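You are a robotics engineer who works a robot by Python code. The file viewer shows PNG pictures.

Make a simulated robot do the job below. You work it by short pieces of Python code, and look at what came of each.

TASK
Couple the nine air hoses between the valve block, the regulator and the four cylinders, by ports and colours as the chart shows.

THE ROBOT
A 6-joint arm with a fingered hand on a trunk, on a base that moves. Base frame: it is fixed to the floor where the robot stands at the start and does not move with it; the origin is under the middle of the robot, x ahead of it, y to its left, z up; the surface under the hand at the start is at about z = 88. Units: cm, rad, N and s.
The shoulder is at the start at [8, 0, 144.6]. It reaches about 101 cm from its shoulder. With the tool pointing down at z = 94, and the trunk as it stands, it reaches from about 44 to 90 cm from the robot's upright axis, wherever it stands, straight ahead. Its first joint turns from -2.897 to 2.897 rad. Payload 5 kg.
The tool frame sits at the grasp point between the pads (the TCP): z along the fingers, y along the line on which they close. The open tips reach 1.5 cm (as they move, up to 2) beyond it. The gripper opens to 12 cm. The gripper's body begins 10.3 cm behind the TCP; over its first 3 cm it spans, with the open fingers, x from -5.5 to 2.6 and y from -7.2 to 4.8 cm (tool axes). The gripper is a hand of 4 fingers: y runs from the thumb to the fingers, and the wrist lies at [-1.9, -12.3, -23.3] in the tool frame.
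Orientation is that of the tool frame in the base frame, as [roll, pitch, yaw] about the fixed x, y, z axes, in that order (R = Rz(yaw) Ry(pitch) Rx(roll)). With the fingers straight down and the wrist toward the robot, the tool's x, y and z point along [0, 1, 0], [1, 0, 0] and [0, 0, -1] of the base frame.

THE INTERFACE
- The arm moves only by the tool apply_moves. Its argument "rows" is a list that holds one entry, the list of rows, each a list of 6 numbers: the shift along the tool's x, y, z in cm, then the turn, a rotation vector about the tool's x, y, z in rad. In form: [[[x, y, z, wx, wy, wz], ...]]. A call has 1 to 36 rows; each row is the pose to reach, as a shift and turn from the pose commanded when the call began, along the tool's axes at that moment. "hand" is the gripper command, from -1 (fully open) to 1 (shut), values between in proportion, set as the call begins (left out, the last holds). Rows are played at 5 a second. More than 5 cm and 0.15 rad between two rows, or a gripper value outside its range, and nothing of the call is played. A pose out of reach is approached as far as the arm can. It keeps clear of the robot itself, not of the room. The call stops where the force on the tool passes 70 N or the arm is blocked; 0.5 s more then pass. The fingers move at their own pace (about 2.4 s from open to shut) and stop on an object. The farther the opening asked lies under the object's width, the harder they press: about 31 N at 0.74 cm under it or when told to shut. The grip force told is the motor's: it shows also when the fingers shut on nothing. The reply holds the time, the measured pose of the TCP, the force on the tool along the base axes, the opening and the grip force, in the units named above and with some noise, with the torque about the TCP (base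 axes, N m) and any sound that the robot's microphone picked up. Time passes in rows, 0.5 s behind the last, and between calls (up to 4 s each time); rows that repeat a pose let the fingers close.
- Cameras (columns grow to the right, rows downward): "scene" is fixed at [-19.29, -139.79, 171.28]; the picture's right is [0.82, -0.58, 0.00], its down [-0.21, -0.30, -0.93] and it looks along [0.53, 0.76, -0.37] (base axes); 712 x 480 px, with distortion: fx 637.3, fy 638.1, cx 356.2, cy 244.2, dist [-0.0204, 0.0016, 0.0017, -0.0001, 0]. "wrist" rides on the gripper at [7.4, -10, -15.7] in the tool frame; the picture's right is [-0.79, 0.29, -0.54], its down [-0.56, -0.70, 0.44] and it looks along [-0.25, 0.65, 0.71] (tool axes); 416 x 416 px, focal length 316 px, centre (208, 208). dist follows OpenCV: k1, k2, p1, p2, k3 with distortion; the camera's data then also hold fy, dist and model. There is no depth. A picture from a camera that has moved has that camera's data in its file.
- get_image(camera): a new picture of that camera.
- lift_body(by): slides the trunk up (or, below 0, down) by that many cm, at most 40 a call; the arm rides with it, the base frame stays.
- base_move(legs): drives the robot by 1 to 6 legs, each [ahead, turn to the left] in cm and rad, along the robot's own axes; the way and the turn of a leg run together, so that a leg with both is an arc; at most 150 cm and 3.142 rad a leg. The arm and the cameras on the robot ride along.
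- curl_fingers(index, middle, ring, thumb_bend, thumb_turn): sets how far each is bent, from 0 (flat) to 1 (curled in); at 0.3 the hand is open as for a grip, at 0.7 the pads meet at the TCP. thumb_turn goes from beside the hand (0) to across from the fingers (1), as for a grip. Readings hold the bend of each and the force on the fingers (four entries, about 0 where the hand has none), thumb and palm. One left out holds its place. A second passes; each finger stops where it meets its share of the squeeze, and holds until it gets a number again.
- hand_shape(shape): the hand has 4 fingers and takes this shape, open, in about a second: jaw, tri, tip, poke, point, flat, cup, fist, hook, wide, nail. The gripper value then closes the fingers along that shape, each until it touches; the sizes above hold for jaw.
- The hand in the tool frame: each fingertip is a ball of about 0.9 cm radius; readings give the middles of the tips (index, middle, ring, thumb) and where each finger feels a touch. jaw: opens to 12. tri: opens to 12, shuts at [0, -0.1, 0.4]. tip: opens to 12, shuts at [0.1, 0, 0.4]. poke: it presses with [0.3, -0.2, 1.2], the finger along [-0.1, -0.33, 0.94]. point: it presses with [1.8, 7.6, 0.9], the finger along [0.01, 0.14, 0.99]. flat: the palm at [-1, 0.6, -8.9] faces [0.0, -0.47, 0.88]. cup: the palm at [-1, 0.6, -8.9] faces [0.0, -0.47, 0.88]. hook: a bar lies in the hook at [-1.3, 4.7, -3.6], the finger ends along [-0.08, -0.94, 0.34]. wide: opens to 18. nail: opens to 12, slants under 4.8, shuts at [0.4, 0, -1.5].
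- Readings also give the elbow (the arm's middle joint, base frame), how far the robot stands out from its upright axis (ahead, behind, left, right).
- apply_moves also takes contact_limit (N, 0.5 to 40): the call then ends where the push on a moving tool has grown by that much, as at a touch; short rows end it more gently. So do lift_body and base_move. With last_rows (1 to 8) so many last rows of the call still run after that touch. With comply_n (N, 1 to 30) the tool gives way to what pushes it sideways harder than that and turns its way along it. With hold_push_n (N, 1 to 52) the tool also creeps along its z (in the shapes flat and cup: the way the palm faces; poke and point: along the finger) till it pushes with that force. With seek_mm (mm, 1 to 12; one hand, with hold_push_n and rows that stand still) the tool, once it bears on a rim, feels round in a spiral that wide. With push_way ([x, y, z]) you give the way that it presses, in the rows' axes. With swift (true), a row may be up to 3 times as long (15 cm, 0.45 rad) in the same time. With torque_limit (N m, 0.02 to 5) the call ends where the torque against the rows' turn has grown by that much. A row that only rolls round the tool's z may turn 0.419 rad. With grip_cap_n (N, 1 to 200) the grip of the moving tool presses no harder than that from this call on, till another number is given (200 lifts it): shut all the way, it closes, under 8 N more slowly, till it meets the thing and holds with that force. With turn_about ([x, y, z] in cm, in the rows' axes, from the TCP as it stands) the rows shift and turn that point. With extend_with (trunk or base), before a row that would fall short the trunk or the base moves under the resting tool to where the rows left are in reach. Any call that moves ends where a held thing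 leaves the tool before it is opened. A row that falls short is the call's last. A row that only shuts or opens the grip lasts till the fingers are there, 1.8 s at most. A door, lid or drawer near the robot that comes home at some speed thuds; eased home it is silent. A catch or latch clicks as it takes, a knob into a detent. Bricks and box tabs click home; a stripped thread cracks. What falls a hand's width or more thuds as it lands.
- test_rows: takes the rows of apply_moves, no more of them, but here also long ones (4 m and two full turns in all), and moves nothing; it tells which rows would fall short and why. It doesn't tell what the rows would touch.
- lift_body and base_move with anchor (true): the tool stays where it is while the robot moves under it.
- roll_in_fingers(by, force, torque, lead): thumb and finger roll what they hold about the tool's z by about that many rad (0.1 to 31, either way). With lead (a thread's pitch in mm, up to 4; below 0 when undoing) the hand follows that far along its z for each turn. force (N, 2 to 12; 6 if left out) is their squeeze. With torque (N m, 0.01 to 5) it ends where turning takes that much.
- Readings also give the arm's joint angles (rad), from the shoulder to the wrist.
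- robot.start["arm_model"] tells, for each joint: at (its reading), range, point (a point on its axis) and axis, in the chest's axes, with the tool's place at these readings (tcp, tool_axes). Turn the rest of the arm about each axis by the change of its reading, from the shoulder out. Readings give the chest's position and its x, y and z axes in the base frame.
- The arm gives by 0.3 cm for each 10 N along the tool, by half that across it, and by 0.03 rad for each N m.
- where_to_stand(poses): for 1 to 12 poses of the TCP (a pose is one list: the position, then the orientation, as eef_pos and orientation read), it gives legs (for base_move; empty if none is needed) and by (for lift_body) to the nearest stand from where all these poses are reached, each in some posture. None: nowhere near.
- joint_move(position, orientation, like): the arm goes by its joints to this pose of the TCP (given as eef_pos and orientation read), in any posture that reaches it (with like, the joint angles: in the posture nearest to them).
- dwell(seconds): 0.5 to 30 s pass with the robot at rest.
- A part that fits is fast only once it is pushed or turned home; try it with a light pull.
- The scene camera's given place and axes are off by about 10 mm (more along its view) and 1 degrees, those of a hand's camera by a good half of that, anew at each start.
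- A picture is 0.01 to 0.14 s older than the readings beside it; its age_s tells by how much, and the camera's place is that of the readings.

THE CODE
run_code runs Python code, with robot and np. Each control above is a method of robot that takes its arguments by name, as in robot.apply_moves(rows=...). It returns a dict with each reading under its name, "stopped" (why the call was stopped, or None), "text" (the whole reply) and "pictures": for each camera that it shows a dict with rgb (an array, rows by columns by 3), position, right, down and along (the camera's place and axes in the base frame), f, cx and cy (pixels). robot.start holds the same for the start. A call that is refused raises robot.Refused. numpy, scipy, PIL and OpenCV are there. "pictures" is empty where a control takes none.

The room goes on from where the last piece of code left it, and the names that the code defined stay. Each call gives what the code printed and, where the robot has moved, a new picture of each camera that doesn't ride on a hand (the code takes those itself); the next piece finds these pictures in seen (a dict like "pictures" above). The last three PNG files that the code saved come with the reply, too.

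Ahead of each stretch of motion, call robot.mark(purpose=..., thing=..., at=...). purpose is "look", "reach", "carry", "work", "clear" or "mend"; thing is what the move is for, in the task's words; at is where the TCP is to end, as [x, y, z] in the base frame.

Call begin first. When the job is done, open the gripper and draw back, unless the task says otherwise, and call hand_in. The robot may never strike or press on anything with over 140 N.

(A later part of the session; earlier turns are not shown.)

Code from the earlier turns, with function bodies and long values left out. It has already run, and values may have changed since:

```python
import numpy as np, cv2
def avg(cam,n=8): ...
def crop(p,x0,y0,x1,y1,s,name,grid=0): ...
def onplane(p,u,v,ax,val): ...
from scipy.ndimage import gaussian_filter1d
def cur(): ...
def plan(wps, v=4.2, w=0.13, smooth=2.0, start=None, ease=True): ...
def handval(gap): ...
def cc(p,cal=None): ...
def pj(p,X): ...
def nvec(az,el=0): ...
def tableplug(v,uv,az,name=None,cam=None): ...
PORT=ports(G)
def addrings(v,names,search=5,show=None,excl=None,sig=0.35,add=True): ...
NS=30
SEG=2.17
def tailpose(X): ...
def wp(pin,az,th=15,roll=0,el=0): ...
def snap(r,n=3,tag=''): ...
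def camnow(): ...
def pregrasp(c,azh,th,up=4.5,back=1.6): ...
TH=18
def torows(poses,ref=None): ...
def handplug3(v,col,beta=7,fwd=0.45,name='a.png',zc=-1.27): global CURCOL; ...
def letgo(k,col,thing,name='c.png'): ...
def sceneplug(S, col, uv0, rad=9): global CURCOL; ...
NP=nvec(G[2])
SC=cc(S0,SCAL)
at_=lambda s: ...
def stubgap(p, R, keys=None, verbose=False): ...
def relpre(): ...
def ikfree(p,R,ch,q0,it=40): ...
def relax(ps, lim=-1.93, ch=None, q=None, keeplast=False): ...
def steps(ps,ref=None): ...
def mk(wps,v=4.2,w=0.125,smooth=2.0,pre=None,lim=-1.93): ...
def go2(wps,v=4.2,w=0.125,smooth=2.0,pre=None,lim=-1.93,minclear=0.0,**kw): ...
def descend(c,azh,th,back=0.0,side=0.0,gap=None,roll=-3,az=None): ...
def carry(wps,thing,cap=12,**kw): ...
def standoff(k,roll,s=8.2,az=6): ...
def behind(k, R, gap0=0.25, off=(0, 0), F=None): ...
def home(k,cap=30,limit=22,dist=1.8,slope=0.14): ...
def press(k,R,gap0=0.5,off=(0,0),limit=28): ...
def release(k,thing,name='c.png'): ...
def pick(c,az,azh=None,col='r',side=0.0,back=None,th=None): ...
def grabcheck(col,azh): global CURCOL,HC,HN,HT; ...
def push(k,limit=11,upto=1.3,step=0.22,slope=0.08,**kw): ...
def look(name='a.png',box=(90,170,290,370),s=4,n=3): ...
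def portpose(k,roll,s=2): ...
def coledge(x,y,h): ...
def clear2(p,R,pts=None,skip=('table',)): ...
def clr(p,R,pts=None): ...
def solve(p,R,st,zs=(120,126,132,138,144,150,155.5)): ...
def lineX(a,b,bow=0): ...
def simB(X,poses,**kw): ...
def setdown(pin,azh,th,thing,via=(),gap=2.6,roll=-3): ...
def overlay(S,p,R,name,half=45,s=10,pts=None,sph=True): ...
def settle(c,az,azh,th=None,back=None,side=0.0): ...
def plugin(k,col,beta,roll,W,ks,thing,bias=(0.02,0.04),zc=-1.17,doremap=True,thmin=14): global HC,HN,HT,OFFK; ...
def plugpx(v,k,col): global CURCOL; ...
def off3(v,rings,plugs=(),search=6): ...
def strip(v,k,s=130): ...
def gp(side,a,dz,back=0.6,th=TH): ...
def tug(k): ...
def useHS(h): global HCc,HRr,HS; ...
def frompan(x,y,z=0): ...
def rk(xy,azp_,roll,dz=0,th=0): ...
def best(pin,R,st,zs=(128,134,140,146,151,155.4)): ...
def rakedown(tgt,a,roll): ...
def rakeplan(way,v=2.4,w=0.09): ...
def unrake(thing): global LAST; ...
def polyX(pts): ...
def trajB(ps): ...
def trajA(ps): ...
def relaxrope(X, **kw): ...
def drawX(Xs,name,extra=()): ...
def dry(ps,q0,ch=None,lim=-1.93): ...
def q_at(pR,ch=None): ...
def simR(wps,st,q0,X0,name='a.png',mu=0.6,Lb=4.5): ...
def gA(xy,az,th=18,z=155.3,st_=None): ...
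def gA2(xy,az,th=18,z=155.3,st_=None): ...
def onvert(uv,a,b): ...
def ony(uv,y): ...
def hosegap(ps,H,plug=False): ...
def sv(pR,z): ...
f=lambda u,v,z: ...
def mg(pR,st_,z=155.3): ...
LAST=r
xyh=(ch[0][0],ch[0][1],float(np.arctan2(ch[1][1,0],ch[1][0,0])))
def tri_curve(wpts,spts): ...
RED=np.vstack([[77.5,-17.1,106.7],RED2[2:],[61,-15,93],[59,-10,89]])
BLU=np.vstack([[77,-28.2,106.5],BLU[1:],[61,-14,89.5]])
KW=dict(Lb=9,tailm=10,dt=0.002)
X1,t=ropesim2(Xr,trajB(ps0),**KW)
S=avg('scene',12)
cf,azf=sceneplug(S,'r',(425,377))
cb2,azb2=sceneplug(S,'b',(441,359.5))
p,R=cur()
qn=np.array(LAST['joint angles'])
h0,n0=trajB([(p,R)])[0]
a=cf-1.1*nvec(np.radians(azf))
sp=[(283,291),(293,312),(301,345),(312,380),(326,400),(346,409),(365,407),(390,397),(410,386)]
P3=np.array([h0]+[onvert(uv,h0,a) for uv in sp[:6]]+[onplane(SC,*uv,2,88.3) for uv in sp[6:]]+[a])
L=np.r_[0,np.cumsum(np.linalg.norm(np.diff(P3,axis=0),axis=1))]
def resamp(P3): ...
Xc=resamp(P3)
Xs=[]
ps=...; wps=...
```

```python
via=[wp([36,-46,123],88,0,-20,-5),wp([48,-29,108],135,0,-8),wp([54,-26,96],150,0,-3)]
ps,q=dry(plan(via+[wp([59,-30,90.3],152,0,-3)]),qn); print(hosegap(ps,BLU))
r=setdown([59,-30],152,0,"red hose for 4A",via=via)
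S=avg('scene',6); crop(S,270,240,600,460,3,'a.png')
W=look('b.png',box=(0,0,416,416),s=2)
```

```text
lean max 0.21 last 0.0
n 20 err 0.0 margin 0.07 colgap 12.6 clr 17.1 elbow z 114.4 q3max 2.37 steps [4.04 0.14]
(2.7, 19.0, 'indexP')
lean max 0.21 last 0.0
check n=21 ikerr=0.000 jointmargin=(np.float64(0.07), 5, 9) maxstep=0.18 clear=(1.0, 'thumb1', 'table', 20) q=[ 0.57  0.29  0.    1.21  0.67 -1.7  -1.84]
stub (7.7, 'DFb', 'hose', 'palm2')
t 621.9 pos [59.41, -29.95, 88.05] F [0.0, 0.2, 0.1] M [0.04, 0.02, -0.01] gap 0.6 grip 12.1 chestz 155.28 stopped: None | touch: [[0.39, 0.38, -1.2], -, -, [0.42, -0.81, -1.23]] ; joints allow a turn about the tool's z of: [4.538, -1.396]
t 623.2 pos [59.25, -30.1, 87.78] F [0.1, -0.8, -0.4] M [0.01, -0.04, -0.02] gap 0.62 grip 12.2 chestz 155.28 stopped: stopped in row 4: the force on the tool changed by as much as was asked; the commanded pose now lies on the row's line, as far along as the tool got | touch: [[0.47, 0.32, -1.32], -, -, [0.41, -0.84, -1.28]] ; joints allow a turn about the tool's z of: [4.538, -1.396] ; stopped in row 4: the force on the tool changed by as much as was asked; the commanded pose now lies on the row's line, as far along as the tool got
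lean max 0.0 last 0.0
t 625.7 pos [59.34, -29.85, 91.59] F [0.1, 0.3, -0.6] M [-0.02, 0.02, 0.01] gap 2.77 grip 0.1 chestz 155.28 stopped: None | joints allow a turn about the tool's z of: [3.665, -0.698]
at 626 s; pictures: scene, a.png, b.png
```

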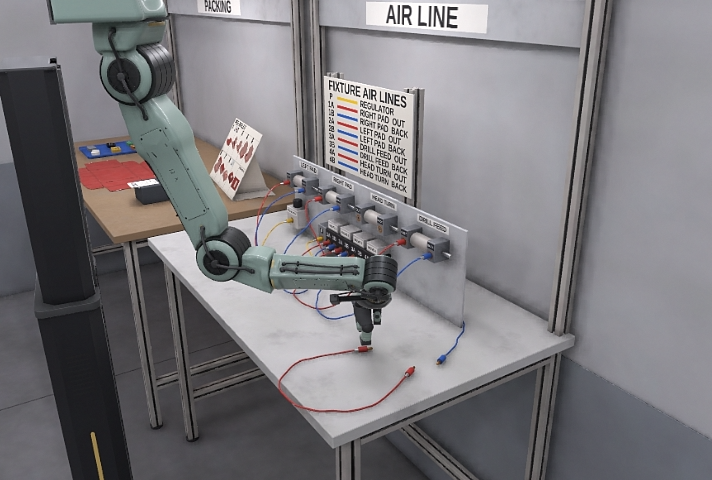

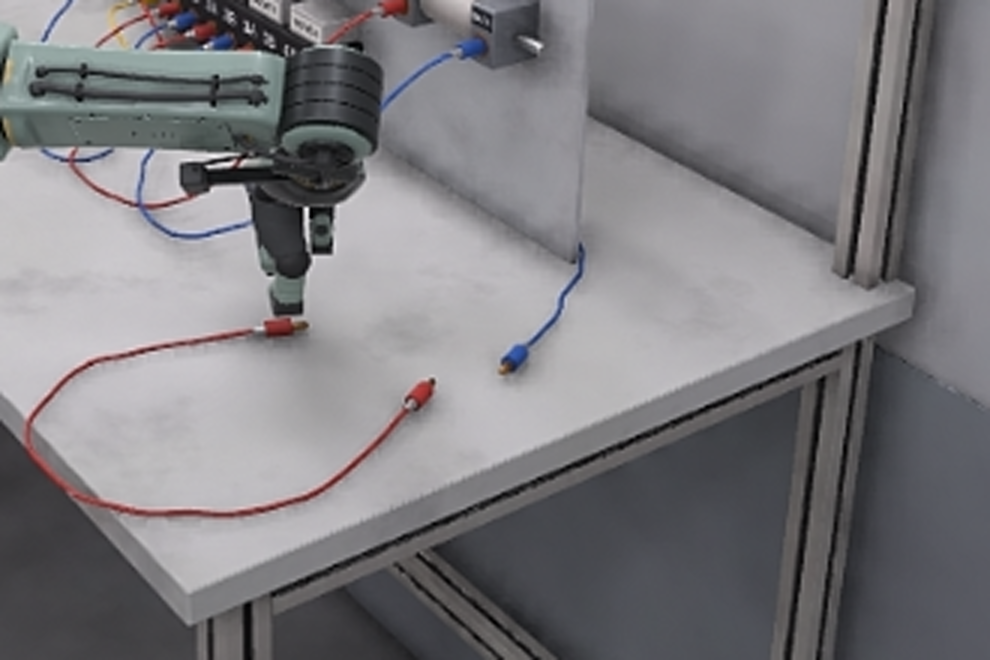

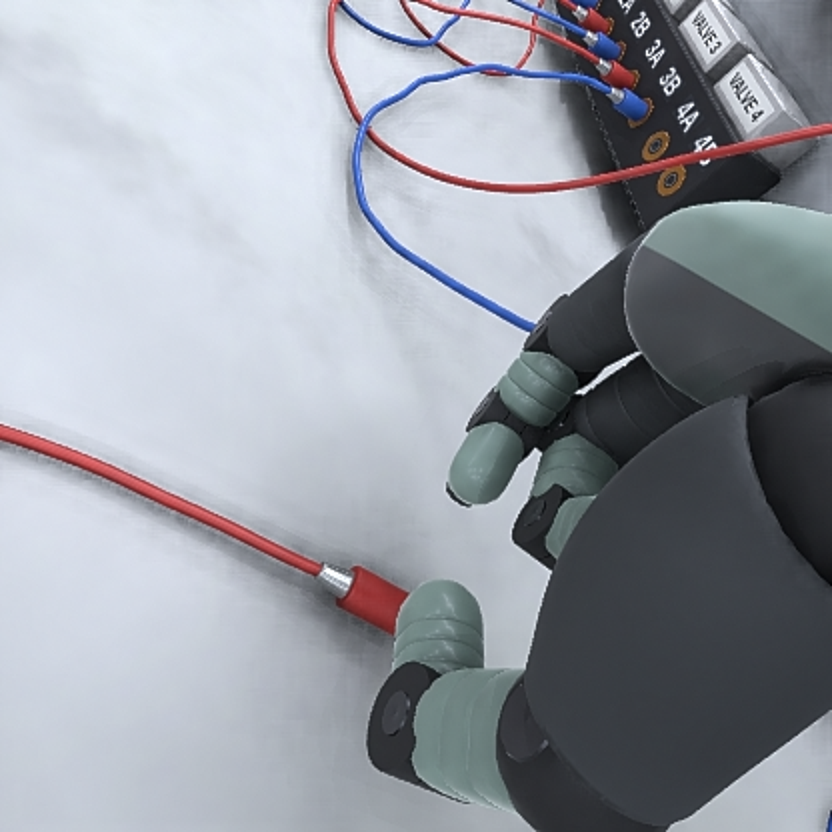

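```python
cn,azn=sceneplug(S,'r',(363,349)); cf,azf=sceneplug(S,'r',(410,371.5))
CURCOL='r'; c_,az_=tableplug(W,pj(cc(W),cn)[0],azn,None)
sp=[(358,349.5),(340,352),(320,357),(300,361),(287,371),(279,385),(284,397),(297,405),(320,410.5),(345,411),(370,406),(385,395),(398,383),(407,374.5)]
Xu=resamp(np.array([onplane(SC,*uv,2,88.3) for uv in sp])); print(len(Xu),Xu[0],Xu[-1])
st=wp([c_[0],c_[1],89],az_,18,-3); q0=q_at(st)
wpsC=[wp([58,-29,97],-22,17,0),wp([59,-20,104],-15,16,8),wp([64,-6,105],-8,16,20),wp([71,0.5,99],0,16,30),standoff('4A',33,az=3)]
ps,q=dry(plan(wpsC,start=st),q0); print(hosegap(ps,BLU,True),hosegap(ps,RED,True))
Y,t=ropesim2(Xu,trajA(ps+[portpose('4A',33,1.2)]*2),**KW); print(tailpose(Y),gA2(Y[-1],tailpose(Y)[1]))
drawX([Xu,Y,RED,BLU],'a.png',[p for p,R in ps]+[cb2])
```

```text
scene plug [ 58.91 -30.71] az -26 cost 2.8
scene plug [ 62.14 -44.74] az 22 cost 6.5
plug [ 58.78 -30.45  88.77] az -25.0 err 0.117
31 [ 58.02 -29.24  88.3 ] [ 62.46 -44.22  88.3 ]
lean max 0.01 last 0.0
n 14 err 0.0 margin 0.08 colgap 14.0 clr 5.6 elbow z 114.4 q3max 2.1 steps [4.07 0.08]
(4.0, 0.0, 'thumb2') (5.5, 5.5, 'nipple')
(array([ 62.5, -44.1,  88.3]), -48) (0.39, 9.2, (1.9, 'DFb', 'hose', 'wrist'))
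at 626 s; pictures: a.png
```

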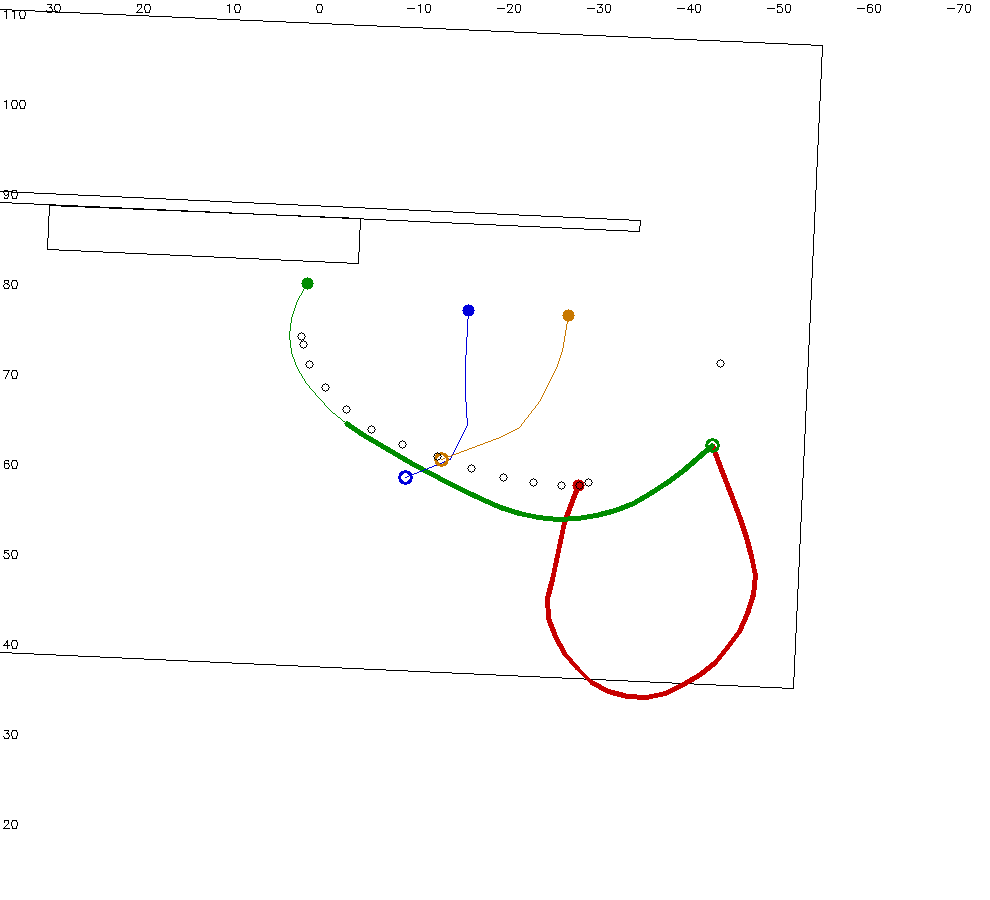

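```python
pg=pregrasp(c_,az_,TH,4.5,1.5)
wps=[wp([57.5,-32,95],90,5,-3),wp([56,-32,95],25,12,-3),pg]
ps,q=dry(plan(wps),np.array(LAST['joint angles'])); g=hosegap(ps,BLU); print(g,hosegap(ps,RED)); assert g[0]>1.5
robot.mark(purpose="reach",thing="red hose for 4A",at=list(pg[0]))
r=go2(wps,hand=handval(2.6),w=0.135)
W=snap(r,4,'r4preA'); CURCOL='r'; c,az=tableplug(W,pj(cc(W),c_)[0],az_,'a.png')
```

```text
lean max 0.0 last 0.0
n 25 err 0.0 margin 0.25 colgap 7.9 clr 16.7 elbow z 114.4 q3max 1.94 steps [0.56 0.13]
(3.2, 0.0, 'indexP') (7.7, 0.0, 'indexP')
lean max 0.0 last 0.0
check n=25 ikerr=0.000 jointmargin=(np.float64(0.25), 5, 0) maxstep=0.23 clear=(4.2, 'thumb1', 'table', 24) q=[-0.06 -0.1   0.    1.73 -0.75 -1.56  1.94]
stub (6.7, 'DFb', 'hose', 'palm2')
t 631.1 pos [56.42, -29.54, 91.78] F [-0.7, -0.7, 0.8] M [-0.01, -0.02, 0.01] gap 2.77 grip 0.0 chestz 155.28 stopped: None | joints allow a turn about the tool's z of: [1.047, -0.698]
plug [ 58.9  -30.26  88.77] az -24.9 err 0.097
at 631 s; pictures: scene, a.png
```

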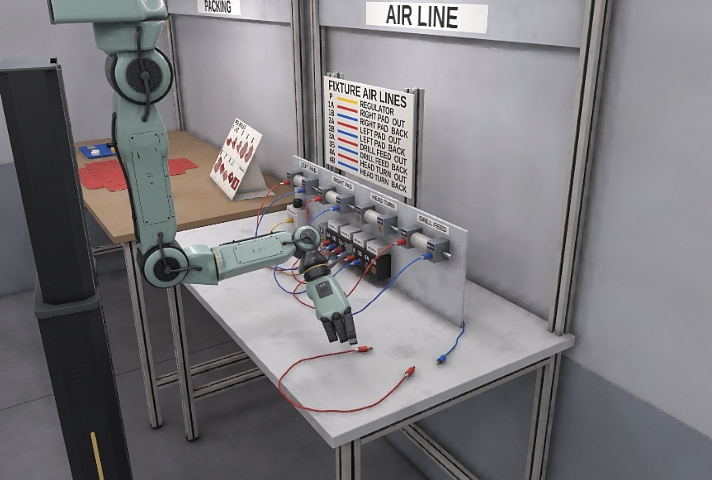

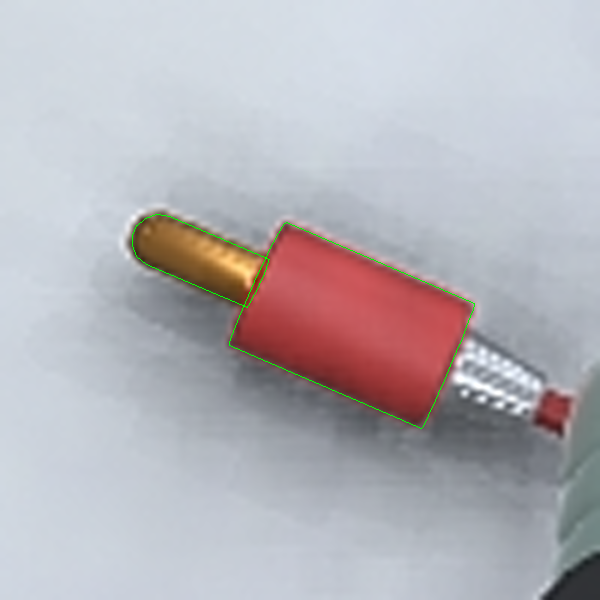

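```python
for k in('4A','4B'):
    print(k,[(th,ro,clr(*wp(PORT[k]-1.4*NP,-2.6,th,ro)),stubgap(*wp(PORT[k]-1.4*NP,-2.6,th,ro))[0],hosegap([wp(PORT[k]-s*NP,-2.6,th,ro) for s in(8,1.4)],RED)[0]) for th in(16,20) for ro in(28,33,38)])
robot.mark(purpose="reach",thing="red hose for 4A",at=[c[0],c[1],87.5])
r=pick(c,az,col='r',th=20)
ok=False
if r['stopped'] and max(r['finger forces'])<6 and camnow()[0][2]<88.2:
    ok=grabcheck('r',az)
print(ok)
```

```text
4A [(16, 28, (0.5, 'indexD', 'valve'), (0.7, '3B', 'plug', 'thumb1'), 8.4), (16, 33, (0.5, 'indexD', 'valve'), (1.0, '3B', 'plug', 'thumb1'), 8.0), (16, 38, (0.5, 'indexD', 'valve'), (1.3, '3B', 'plug', 'thumb1'), 7.7), (20, 28, (0.6, 'indexD', 'valve'), (0.7, '3B', 'plug', 'thumb1'), 8.6), (20, 33, (0.6, 'indexD', 'valve'), (1.0, '3B', 'plug', 'thumb1'), 8.2), (20, 38, (0.6, 'indexD', 'valve'), (1.3, '3B', 'plug', 'thumb1'), 7.9)]
4B [(16, 28, (0.7, 'thumb1', 'valve'), (3.1, '3B', 'plug', 'thumb1'), 4.9), (16, 33, (0.7, 'thumb1', 'valve'), (3.4, '3B', 'plug', 'thumb1'), 4.5), (16, 38, (0.7, 'thumb1', 'valve'), (3.7, '3B', 'plug', 'thumb1'), 4.2), (20, 28, (0.7, 'thumb1', 'valve'), (3.1, '3B', 'plug', 'thumb1'), 5.0), (20, 33, (0.7, 'thumb1', 'valve'), (3.4, '3B', 'plug', 'thumb1'), 4.7), (20, 38, (0.7, 'thumb1', 'valve'), (3.7, '3B', 'plug', 'thumb1'), 4.4)]
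lean max 0.0 last 0.0
check n=10 ikerr=0.000 jointmargin=(np.float64(0.48), 5, 0) maxstep=0.05 clear=(-0.6, 'thumb1', 'table', 9) q=[-0.05 -0.04  0.    1.52 -0.77 -1.42  2.06]
t 634.4 pos [58.52, -30.17, 87.55] F [0.0, 0.5, 1.4] M [0.05, 0.01, -0.02] gap 2.74 grip 0.1 chestz 155.28 stopped: stopped in row 9: the force on the tool changed by as much as was asked; the commanded pose now lies on the row's line, as far along as the tool got | touch: [-, -, -, [-0.36, -2.57, -0.62]] ; joints allow a turn about the tool's z of: [1.396, -1.047] ; stopped in row 9: the force on the tool changed by as much as was asked; the commanded pose now lies on the row's line, as far along as the tool got
tips [ 57.59 -32.3   89.18] [ 59.36 -28.04  88.91] want [ 58.46 -30.06  88.98]
t 637.3 pos [58.59, -30.12, 87.5] F [-0.7, -0.6, 4.1] M [0.02, -0.01, 0.0] gap 0.74 grip 4.6 chestz 155.28 stopped: None | mean force: [-0.05, -0.32, 4.08] ; touch: [[0.45, 0.5, -1.24], -, -, [0.05, -1.08, -1.29]] ; joints allow a turn about the tool's z of: [1.396, -1.222]
[[0.53, 1.13, -1.38], [-1.06, -0.36, -6.71], [-3.25, -0.61, -7.58], [0.3, -1.57, -1.68]] [5.1, 0.0, 0.0, 0.0, 6.4, 0.1]
in hand: beta 3 centre [ 0.76 -0.29 -1.04] theta 20.4 yaw -3.0 tip [ 3.07 -0.42 -0.18] err 0.143
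plug [ 58.9  -30.07  88.77] az -21.8 err 0.146
table fit in tool [ 0.75 -0.3  -1.04] [ 0.94 -0.06  0.34]
True
at 637 s; pictures: scene, c.png
```

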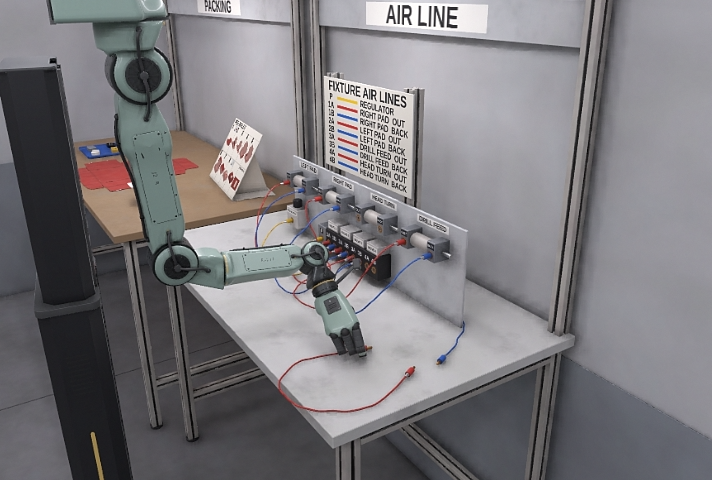

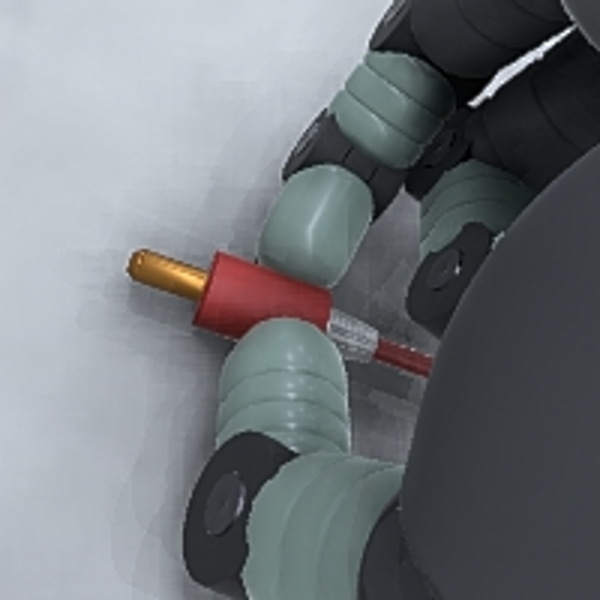

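```python
so=wp(PORT['4A']-8.2*NP+[0,0,1.4],3,18,33)
wpsC=[wp([57.5,-28,98],-22,18,0),wp([59,-19,105],-15,18,8),wp([64,-6,105.5],-8,18,20),wp([71,0.5,99.5],0,18,30),so]
r=carry(wpsC,"red hose to 4A")
W=snap(r,6,'4Astand'); CURCOL='r'; handplug3(W,'r',5,zc=-1.17)
addrings(W,['4A','4B'],show='b.png',add=False)
```

```text
lean max 0.0 last 0.0
check n=15 ikerr=0.000 jointmargin=(np.float64(0.08), 5, 8) maxstep=0.16 clear=(0.7, 'thumb1', 'table', 0) q=[-0.38  0.21  0.    1.54 -0.12 -1.51  1.87]
stub (4.1, '3B', 'hose', 'thumb1')
t 640.8 pos [74.62, 1.5, 93.37] F [0.7, -1.3, 0.6] M [-0.02, 0.0, 0.0] gap 0.51 grip 5.9 chestz 155.28 stopped: None | touch: [[0.4, 0.4, -1.11], -, -, [0.41, -0.86, -1.29]] ; joints allow a turn about the tool's z of: [1.571, -4.189]
in hand: beta 5 centre [ 0.84 -0.41 -1.01] theta 18.3 yaw -3.9 tip [ 3.17 -0.58 -0.24] err 0.172
4A [ 92.64 205.17] d [0.23 1.76] amp [0.85] e 0.147 1.0
4B [125.33 151.59] d [0.17 1.68] amp [0.85] e 0.147 1.0
at 641 s; pictures: scene, a.png, b.png
```

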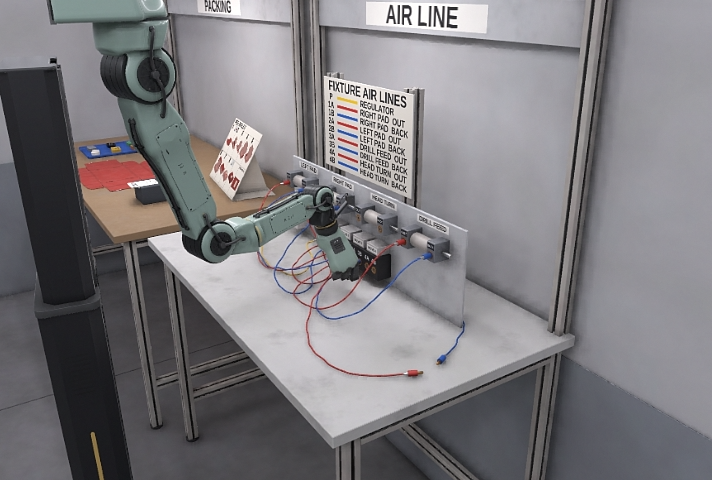

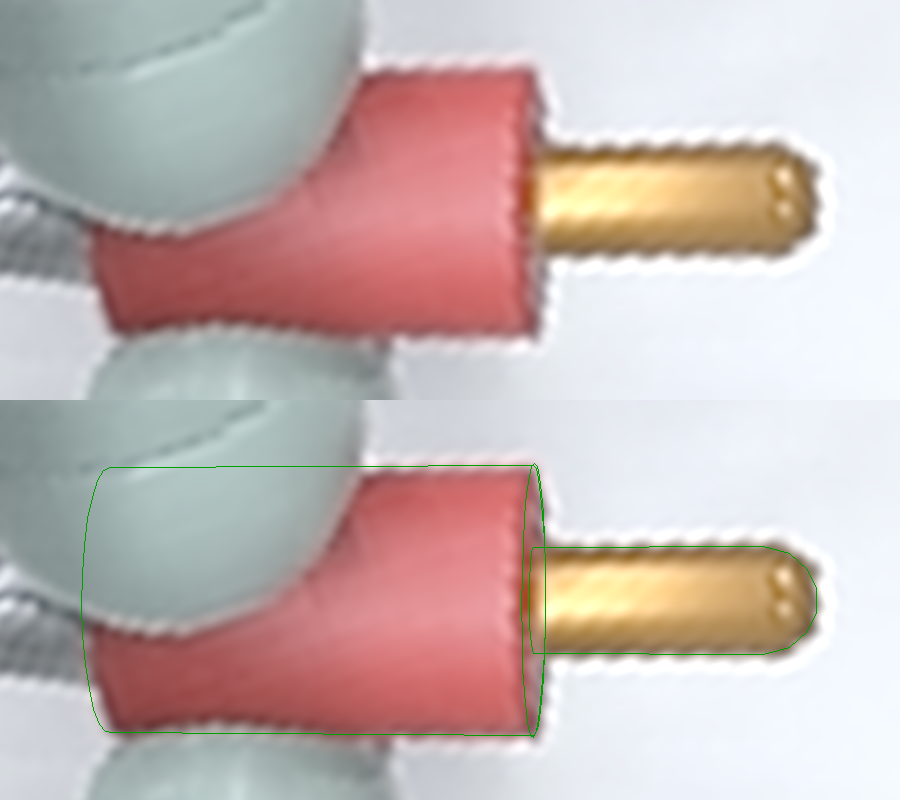

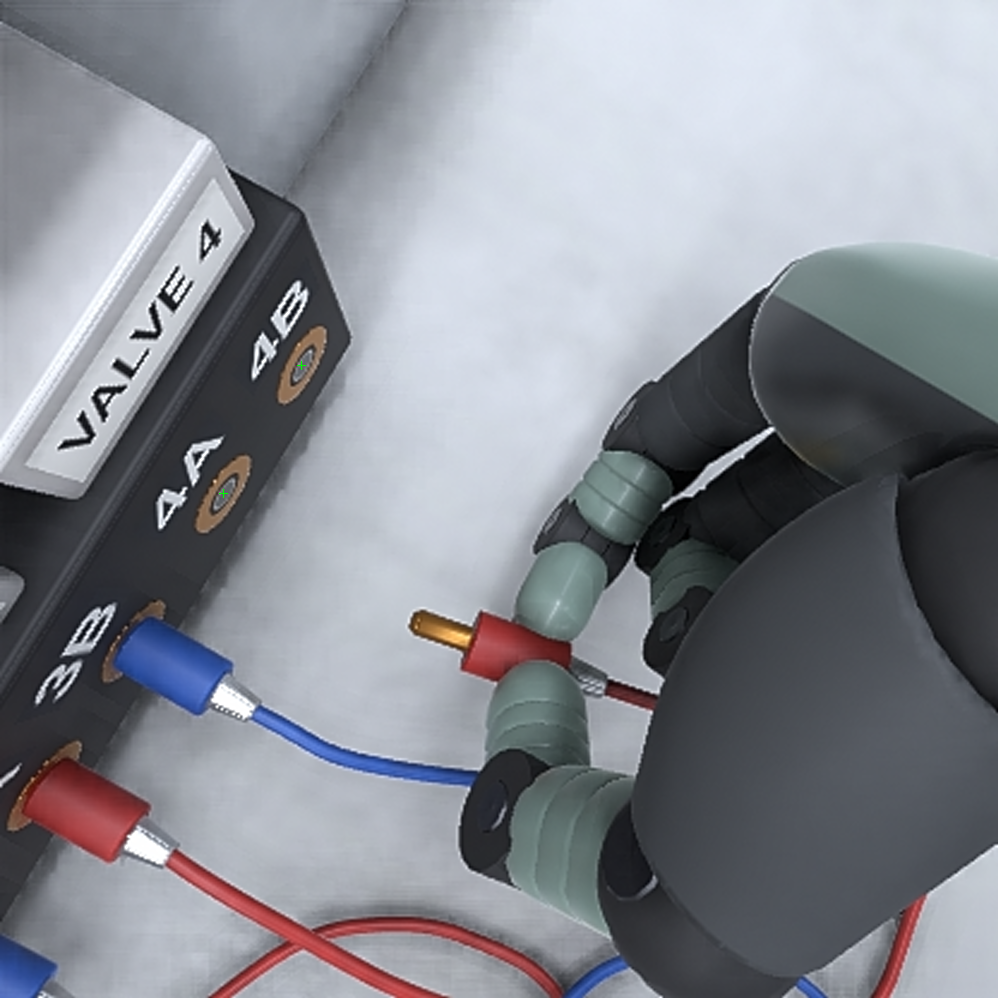

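```python
ok=plugin('4A','r',6,33,W,['4A','4B'],"red hose to 4A",bias=(0,0.15),doremap=False); print(ok)
W2=look('b.png')
```

```text
in hand: beta 6 centre [ 0.84 -0.41 -1.01] theta 17.4 yaw -4.4 tip [ 3.18 -0.6  -0.28] err 0.174
4A px [0.23 1.76] amp [0.85] 0.15
4B px [0.17 1.67] amp [0.85] 0.15
local offset (in,left,up) -0.06 0.08 -0.01
check n=4 ikerr=0.000 jointmargin=(np.float64(0.5), 5, 0) maxstep=0.12 clear=(0.5, 'thumb1', 'valve', 3) q=[-0.37  0.42  0.    1.2  -0.14 -1.46  2.02]
t 641.9 pos [78.91, 1.23, 92.36] F [-0.8, -0.8, -0.2] M [0.04, -0.02, 0.01] gap 0.58 grip 6.3 chestz 155.28 stopped: None | touch: [[0.43, 0.36, -1.25], -, -, [0.31, -0.88, -1.37]] ; joints allow a turn about the tool's z of: [1.571, -1.396]
4A tip-port (in, left, up) [-1.12 -0.16 -0.01] dir [ 1.  0. -0.]
t 644.2 pos [81.08, 1.37, 92.62] F [-8.7, -0.3, -0.2] M [0.01, -0.1, -0.07] gap 0.55 grip 15.2 chestz 155.26 stopped: None | touch: [[0.29, 0.38, -1.12], -, -, [0.43, -0.84, -1.2]] ; joints allow a turn about the tool's z of: [1.222, -1.396]
4A tip-port (in, left, up) [1.09 0.22 0.33] dir [ 1. -0.  0.]
[14.0, 0.0, 0.0, 0.0, 11.9, 0.0] [0.48, 1.04, -1.42] [0.29, -1.49, -1.7]
t 646.2 pos [81.79, 1.23, 92.54] F [-20.0, 2.5, 1.7] M [-0.04, -0.27, -0.08] gap 0.45 grip 30.1 chestz 155.3 stopped: None | touch: [[0.16, 0.53, -1.02], -, -, [0.36, -0.83, -1.14]] ; joints allow a turn about the tool's z of: [1.047, -1.396] ; heard: snap
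4A tip-port (in, left, up) [1.77 0.1  0.35] dir [1. 0. 0.]
[29.5, 0.0, 0.0, 0.0, 28.3, 0.0] [0.48, 1.07, -1.37] [-0.08, -1.37, -1.77] SNAP
t 647.0 pos [81.66, 1.38, 92.57] F [3.2, -0.3, -3.0] M [0.03, 0.07, 0.02] gap 0.37 grip 22.6 chestz 155.34 stopped: None | touch: [[0.57, 0.56, -1.04], -, -, [0.5, -0.81, -1.11]] ; joints allow a turn about the tool's z of: [1.222, -1.396]
4A tip-port (in, left, up) [1.6  0.22 0.27] dir [1.   0.   0.01]
pull 3.2
True
at 647 s; pictures: scene, a.png, b.png
```

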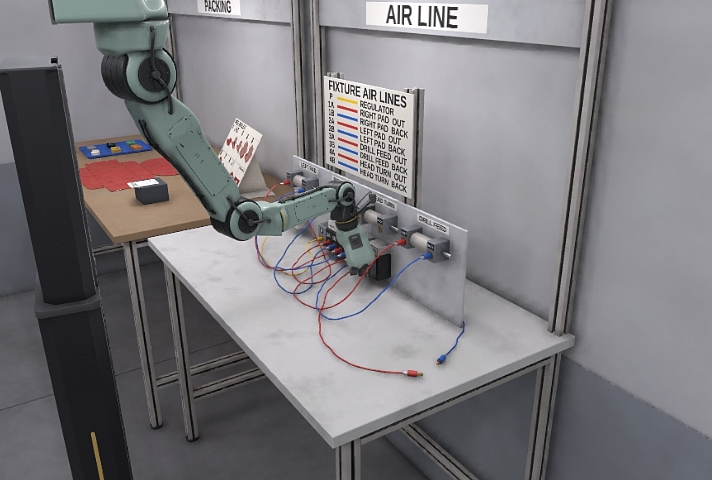

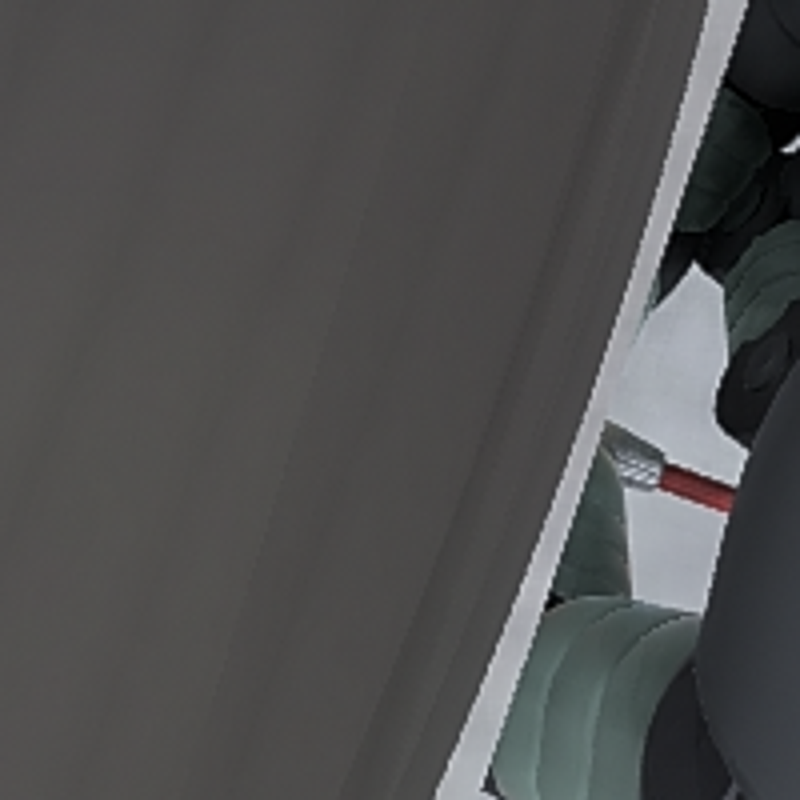

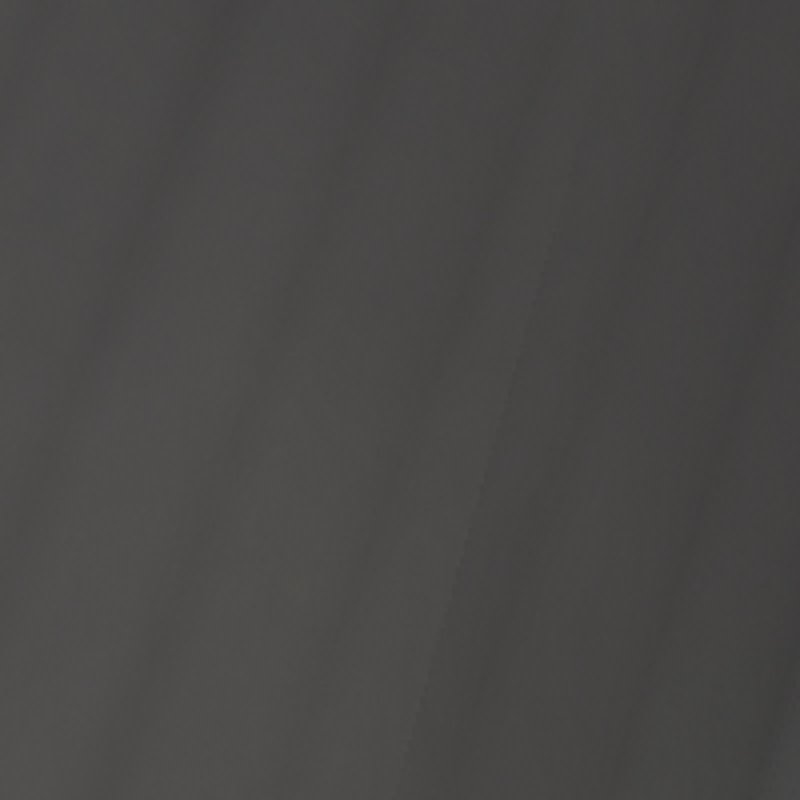

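```python
Wd=release('4A',"red hose to 4A")
S=avg('scene',6); cf,azf=sceneplug(S,'r',(412.5,373.5))
print([(round(a),gA2(cf,a)) for a in(azf-8,azf,azf+8)])
pg=pregrasp(cf,azf,TH,4.5,1.5); qn=np.array(LAST['joint angles'])
wps=[wp([71,-1,102],-3,17,28),wp([63,-10,106],-12,18,14),wp([59,-26,104],-28,18,2),wp([58.5,-39,97],azf,18,-3),pg]
ps,q=dry(plan(wps),qn); print(hosegap(ps,RED),hosegap(ps,BLU))
crop(S,270,230,480,400,5,'a.png')
```

```text
lean max 0.0 last 0.0
t 648.6 pos [78.7, 0.15, 94.94] F [0.1, -0.4, -0.2] M [-0.03, 0.01, 0.0] gap 2.64 grip 0.0 chestz 155.43 stopped: None | joints allow a turn about the tool's z of: [1.396, -4.363]
scene plug [ 61.85 -45.73] az -46 cost 2.3
[(-54, (0.35, 9.6, (1.8, 'DFb', 'hose', 'wrist'))), (-46, (0.44, 10.5, (3.2, 'DFb', 'hose', 'wrist'))), (-38, (0.53, 11.0, (5.0, 'DFb', 'hose', 'wrist')))]
lean max 0.02 last 0.0
n 16 err 0.0 margin 0.08 colgap 15.2 clr 5.0 elbow z 114.7 q3max 2.08 steps [4.09 0.09]
(5.4, 3.5, 'indexP') (7.0, 10.0, 'thumb1')
at 649 s; pictures: scene, c.png, a.png
```

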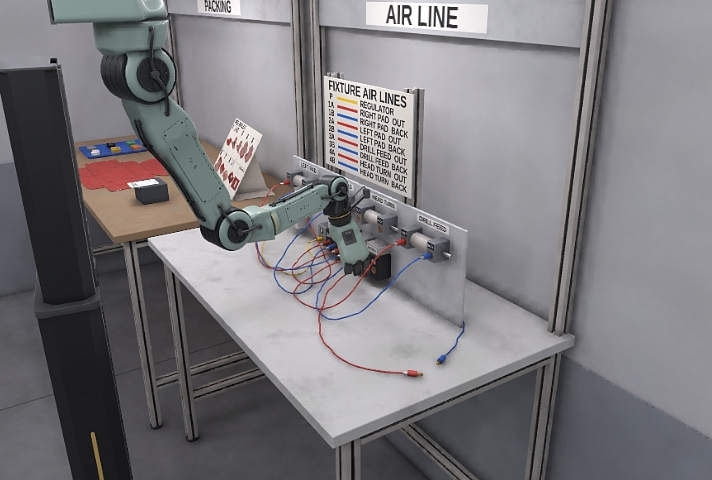

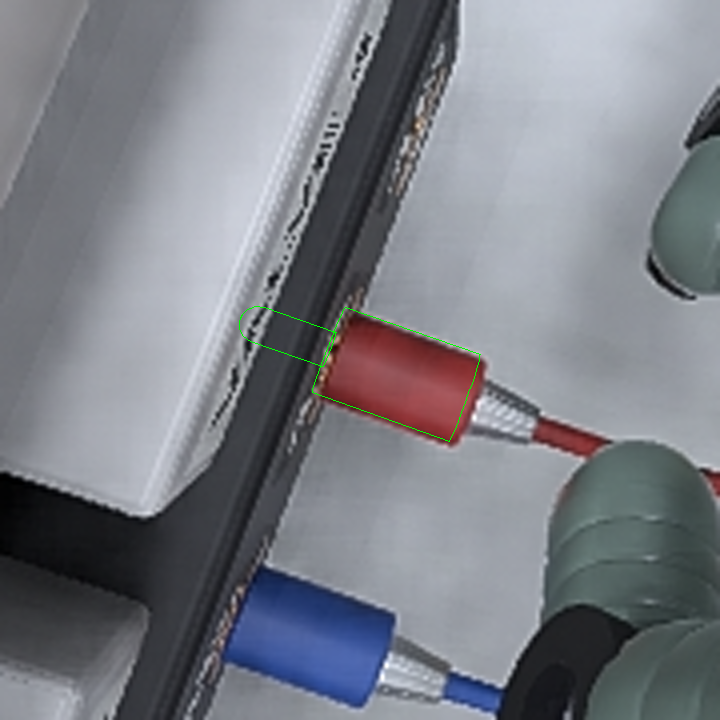

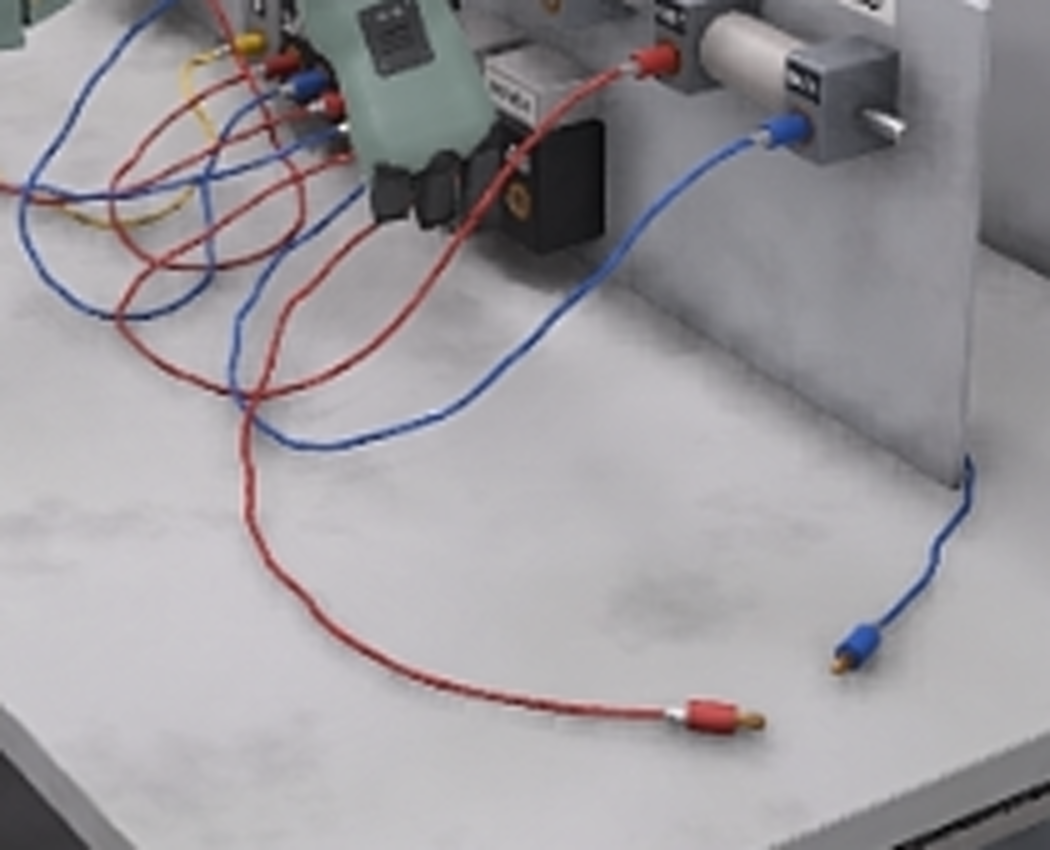

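```python
robot.mark(purpose="reach",thing="red hose from 4A",at=list(pg[0]))
r=go2(wps,hand=handval(2.6),minclear=0.5)
W=snap(r,4,'r4far'); CURCOL='r'; c,az=tableplug(W,pj(cc(W),cf)[0],azf,'a.png')
```

```text
lean max 0.02 last 0.0
check n=16 ikerr=0.000 jointmargin=(np.float64(0.08), 5, 5) maxstep=0.17 clear=(4.2, 'thumb1', 'table', 15) q=[ 0.22  0.23  0.    1.33 -0.76 -1.57  2.05]
stub (5.2, '4A', 'hose', 'indexD')
t 652.3 pos [59.86, -43.68, 91.73] F [0.2, -0.5, 0.7] M [0.04, 0.01, 0.01] gap 2.64 grip 0.1 chestz 155.34 stopped: None | joints allow a turn about the tool's z of: [1.222, -4.712]
plug [ 62.07 -45.4   88.77] az -45.5 err 0.102
at 652 s; pictures: scene, a.png
```

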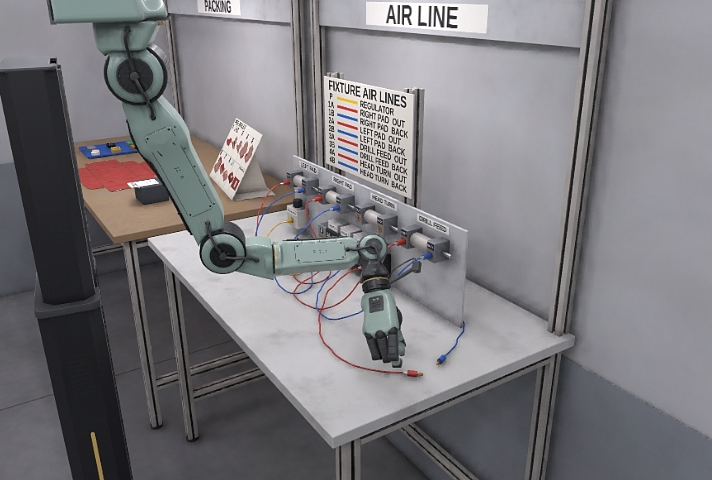

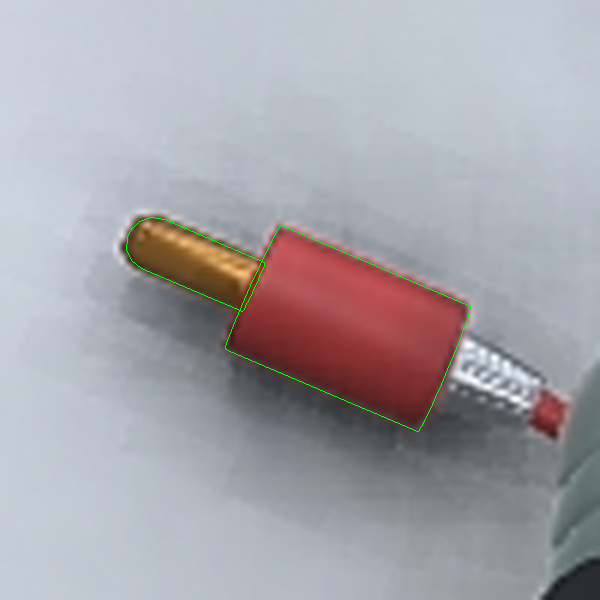

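```python
robot.mark(purpose="reach",thing="red hose from 4A",at=[c[0],c[1],87.5])
r=pick(c,az,col='r',th=22)
ok=False
if r['stopped'] and max(r['finger forces'])<6 and camnow()[0][2]<88.2:
    ok=grabcheck('r',az)
print(ok)
so=wp(PORT['HTo']-8.2*NP+[0,0,1.2],3,20,20)
wpsC=[wp([59,-40,99],-38,22,0),wp([59,-25,107],-22,22,8),wp([63,-7,110],-8,22,16),wp([70,4.5,109.3],1,21,20),so]
p,R=cur(); ps,q=dry(plan([(p+[0,0,3.5],R)]+wpsC),np.array(LAST['joint angles'])); print(hosegap(ps,RED,True),hosegap(ps,BLU,True),min(stubgap(*x)[0] for x in ps))
print(solve(*wp(PORT['HTo']-1.4*NP,-2.6,20,20),xyh,zs=(155.3,)),stubgap(*wp(PORT['HTo']-1.4*NP,-2.6,20,20)))
```

```text
lean max 0.0 last 0.0
check n=10 ikerr=0.000 jointmargin=(np.float64(0.48), 5, 0) maxstep=0.06 clear=(-0.6, 'thumb1', 'table', 9) q=[ 0.22  0.3   0.    1.07 -0.8  -1.38  2.22]
t 655.4 pos [61.77, -45.28, 87.43] F [-0.1, -1.0, 2.0] M [0.03, -0.03, -0.01] gap 2.66 grip 0.0 chestz 155.34 stopped: stopped in row 9: the force on the tool changed by as much as was asked; the commanded pose now lies on the row's line, as far along as the tool got | touch: [-, -, -, [-0.33, -2.55, -0.76]] ; joints allow a turn about the tool's z of: [1.047, -1.396] ; stopped in row 9: the force on the tool changed by as much as was asked; the commanded pose now lies on the row's line, as far along as the tool got
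tips [ 60.07 -46.87  89.09] [ 63.16 -43.55  89.12] want [ 61.73 -45.05  88.98]
t 658.2 pos [61.82, -45.21, 87.42] F [0.2, 0.7, 3.3] M [0.04, -0.01, 0.02] gap 0.65 grip 4.9 chestz 155.34 stopped: None | mean force: [0.16, 0.3, 4.14] ; touch: [[0.45, 0.48, -1.27], -, -, [0.25, -1.08, -1.36]] ; joints allow a turn about the tool's z of: [1.047, -1.396]
[[0.61, 0.95, -1.47], [-1.21, -0.26, -6.72], [-3.33, -0.67, -7.59], [0.36, -1.64, -1.71]] [5.1, 0.1, 0.0, 0.0, 5.8, 0.1]
in hand: beta 3 centre [ 0.74 -0.41 -1.05] theta 20.7 yaw -3.4 tip [ 3.03 -0.56 -0.18] err 0.155
plug [ 62.2  -45.24  88.77] az -42.7 err 0.155
table fit in tool [ 0.77 -0.47 -1.15] [ 0.93 -0.05  0.37]
True
lean max 0.08 last 0.0
n 18 err 0.0 margin 0.08 colgap 14.5 clr 7.4 elbow z 114.5 q3max 2.21 steps [4.01 0.08]
(8.8, 9.0, 'nipple') (5.6, 0.0, 'wrist') (4.5, 'DFb', 'hose', 'wrist')
(1.1, 0.22, (1.1, 'indexD', 'barrel'), 155.3, array([-0.55,  0.48,  0.  ,  1.47, -0.41, -1.78,  2.01])) [(6.3, 'RPb', 'plug', 'thumb1'), (7.3, 'RPb', 'hose', 'thumb1'), (11.2, '4A', 'plug', 'indexD')]
at 658 s; pictures: scene, c.png
```

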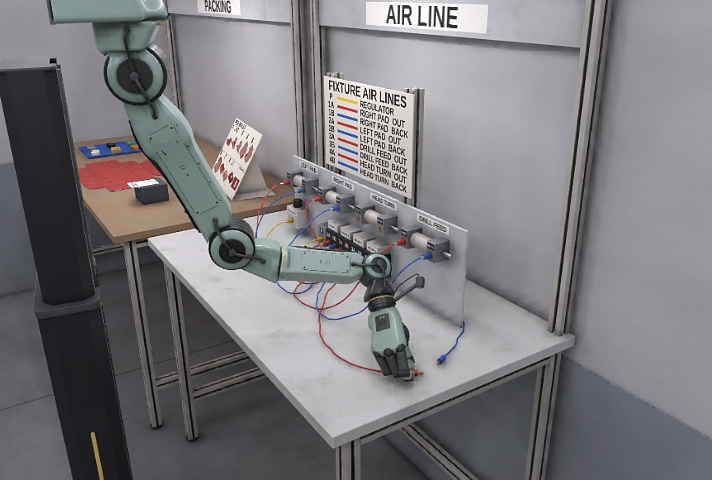

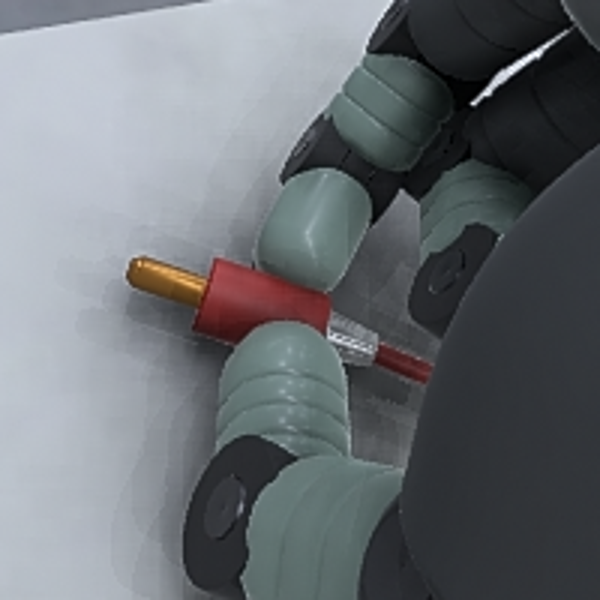

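```python
wpsC=[wp([59,-40,99],-38,22,0),wp([58.5,-24,107],-22,22,8),wp([61,-3,110],-8,22,16),wp([68,6.5,109.5],1,21,20),so]
r=carry(wpsC,"red hose to HEAD TURN OUT")
W=snap(r,6,'HTostand'); CURCOL='r'; handplug3(W,'r',4,zc=-1.17)
addrings(W,['HTo','HTb'],show='b.png',add=False)
```

```text
lean max 0.13 last 0.0
check n=19 ikerr=0.000 jointmargin=(np.float64(0.08), 5, 15) maxstep=0.22 clear=(0.6, 'thumb1', 'table', 0) q=[-0.59  0.33  0.    1.75 -0.41 -1.87  1.9 ]
stub (5.0, 'DFb', 'hose', 'wrist')
t 662.5 pos [75.17, 5.69, 106.72] F [0.0, 0.2, -0.1] M [0.04, 0.03, 0.02] gap 0.49 grip 5.6 chestz 155.34 stopped: None | touch: [[0.54, 0.4, -1.17], -, -, [0.45, -0.95, -1.26]] ; joints allow a turn about the tool's z of: [0.175, -4.014]
in hand: beta 4 centre [ 0.8  -0.44 -1.03] theta 19.1 yaw -3.0 tip [ 3.12 -0.57 -0.22] err 0.2
HTo [ 95.85 214.24] d [ 2.94 -1.08] amp [0.89] e 0.07 1.0
HTb [187.65  79.41] d [ 2.54 -0.95] amp [0.67] e 0.054 1.0
at 663 s; pictures: scene, a.png, b.png
```

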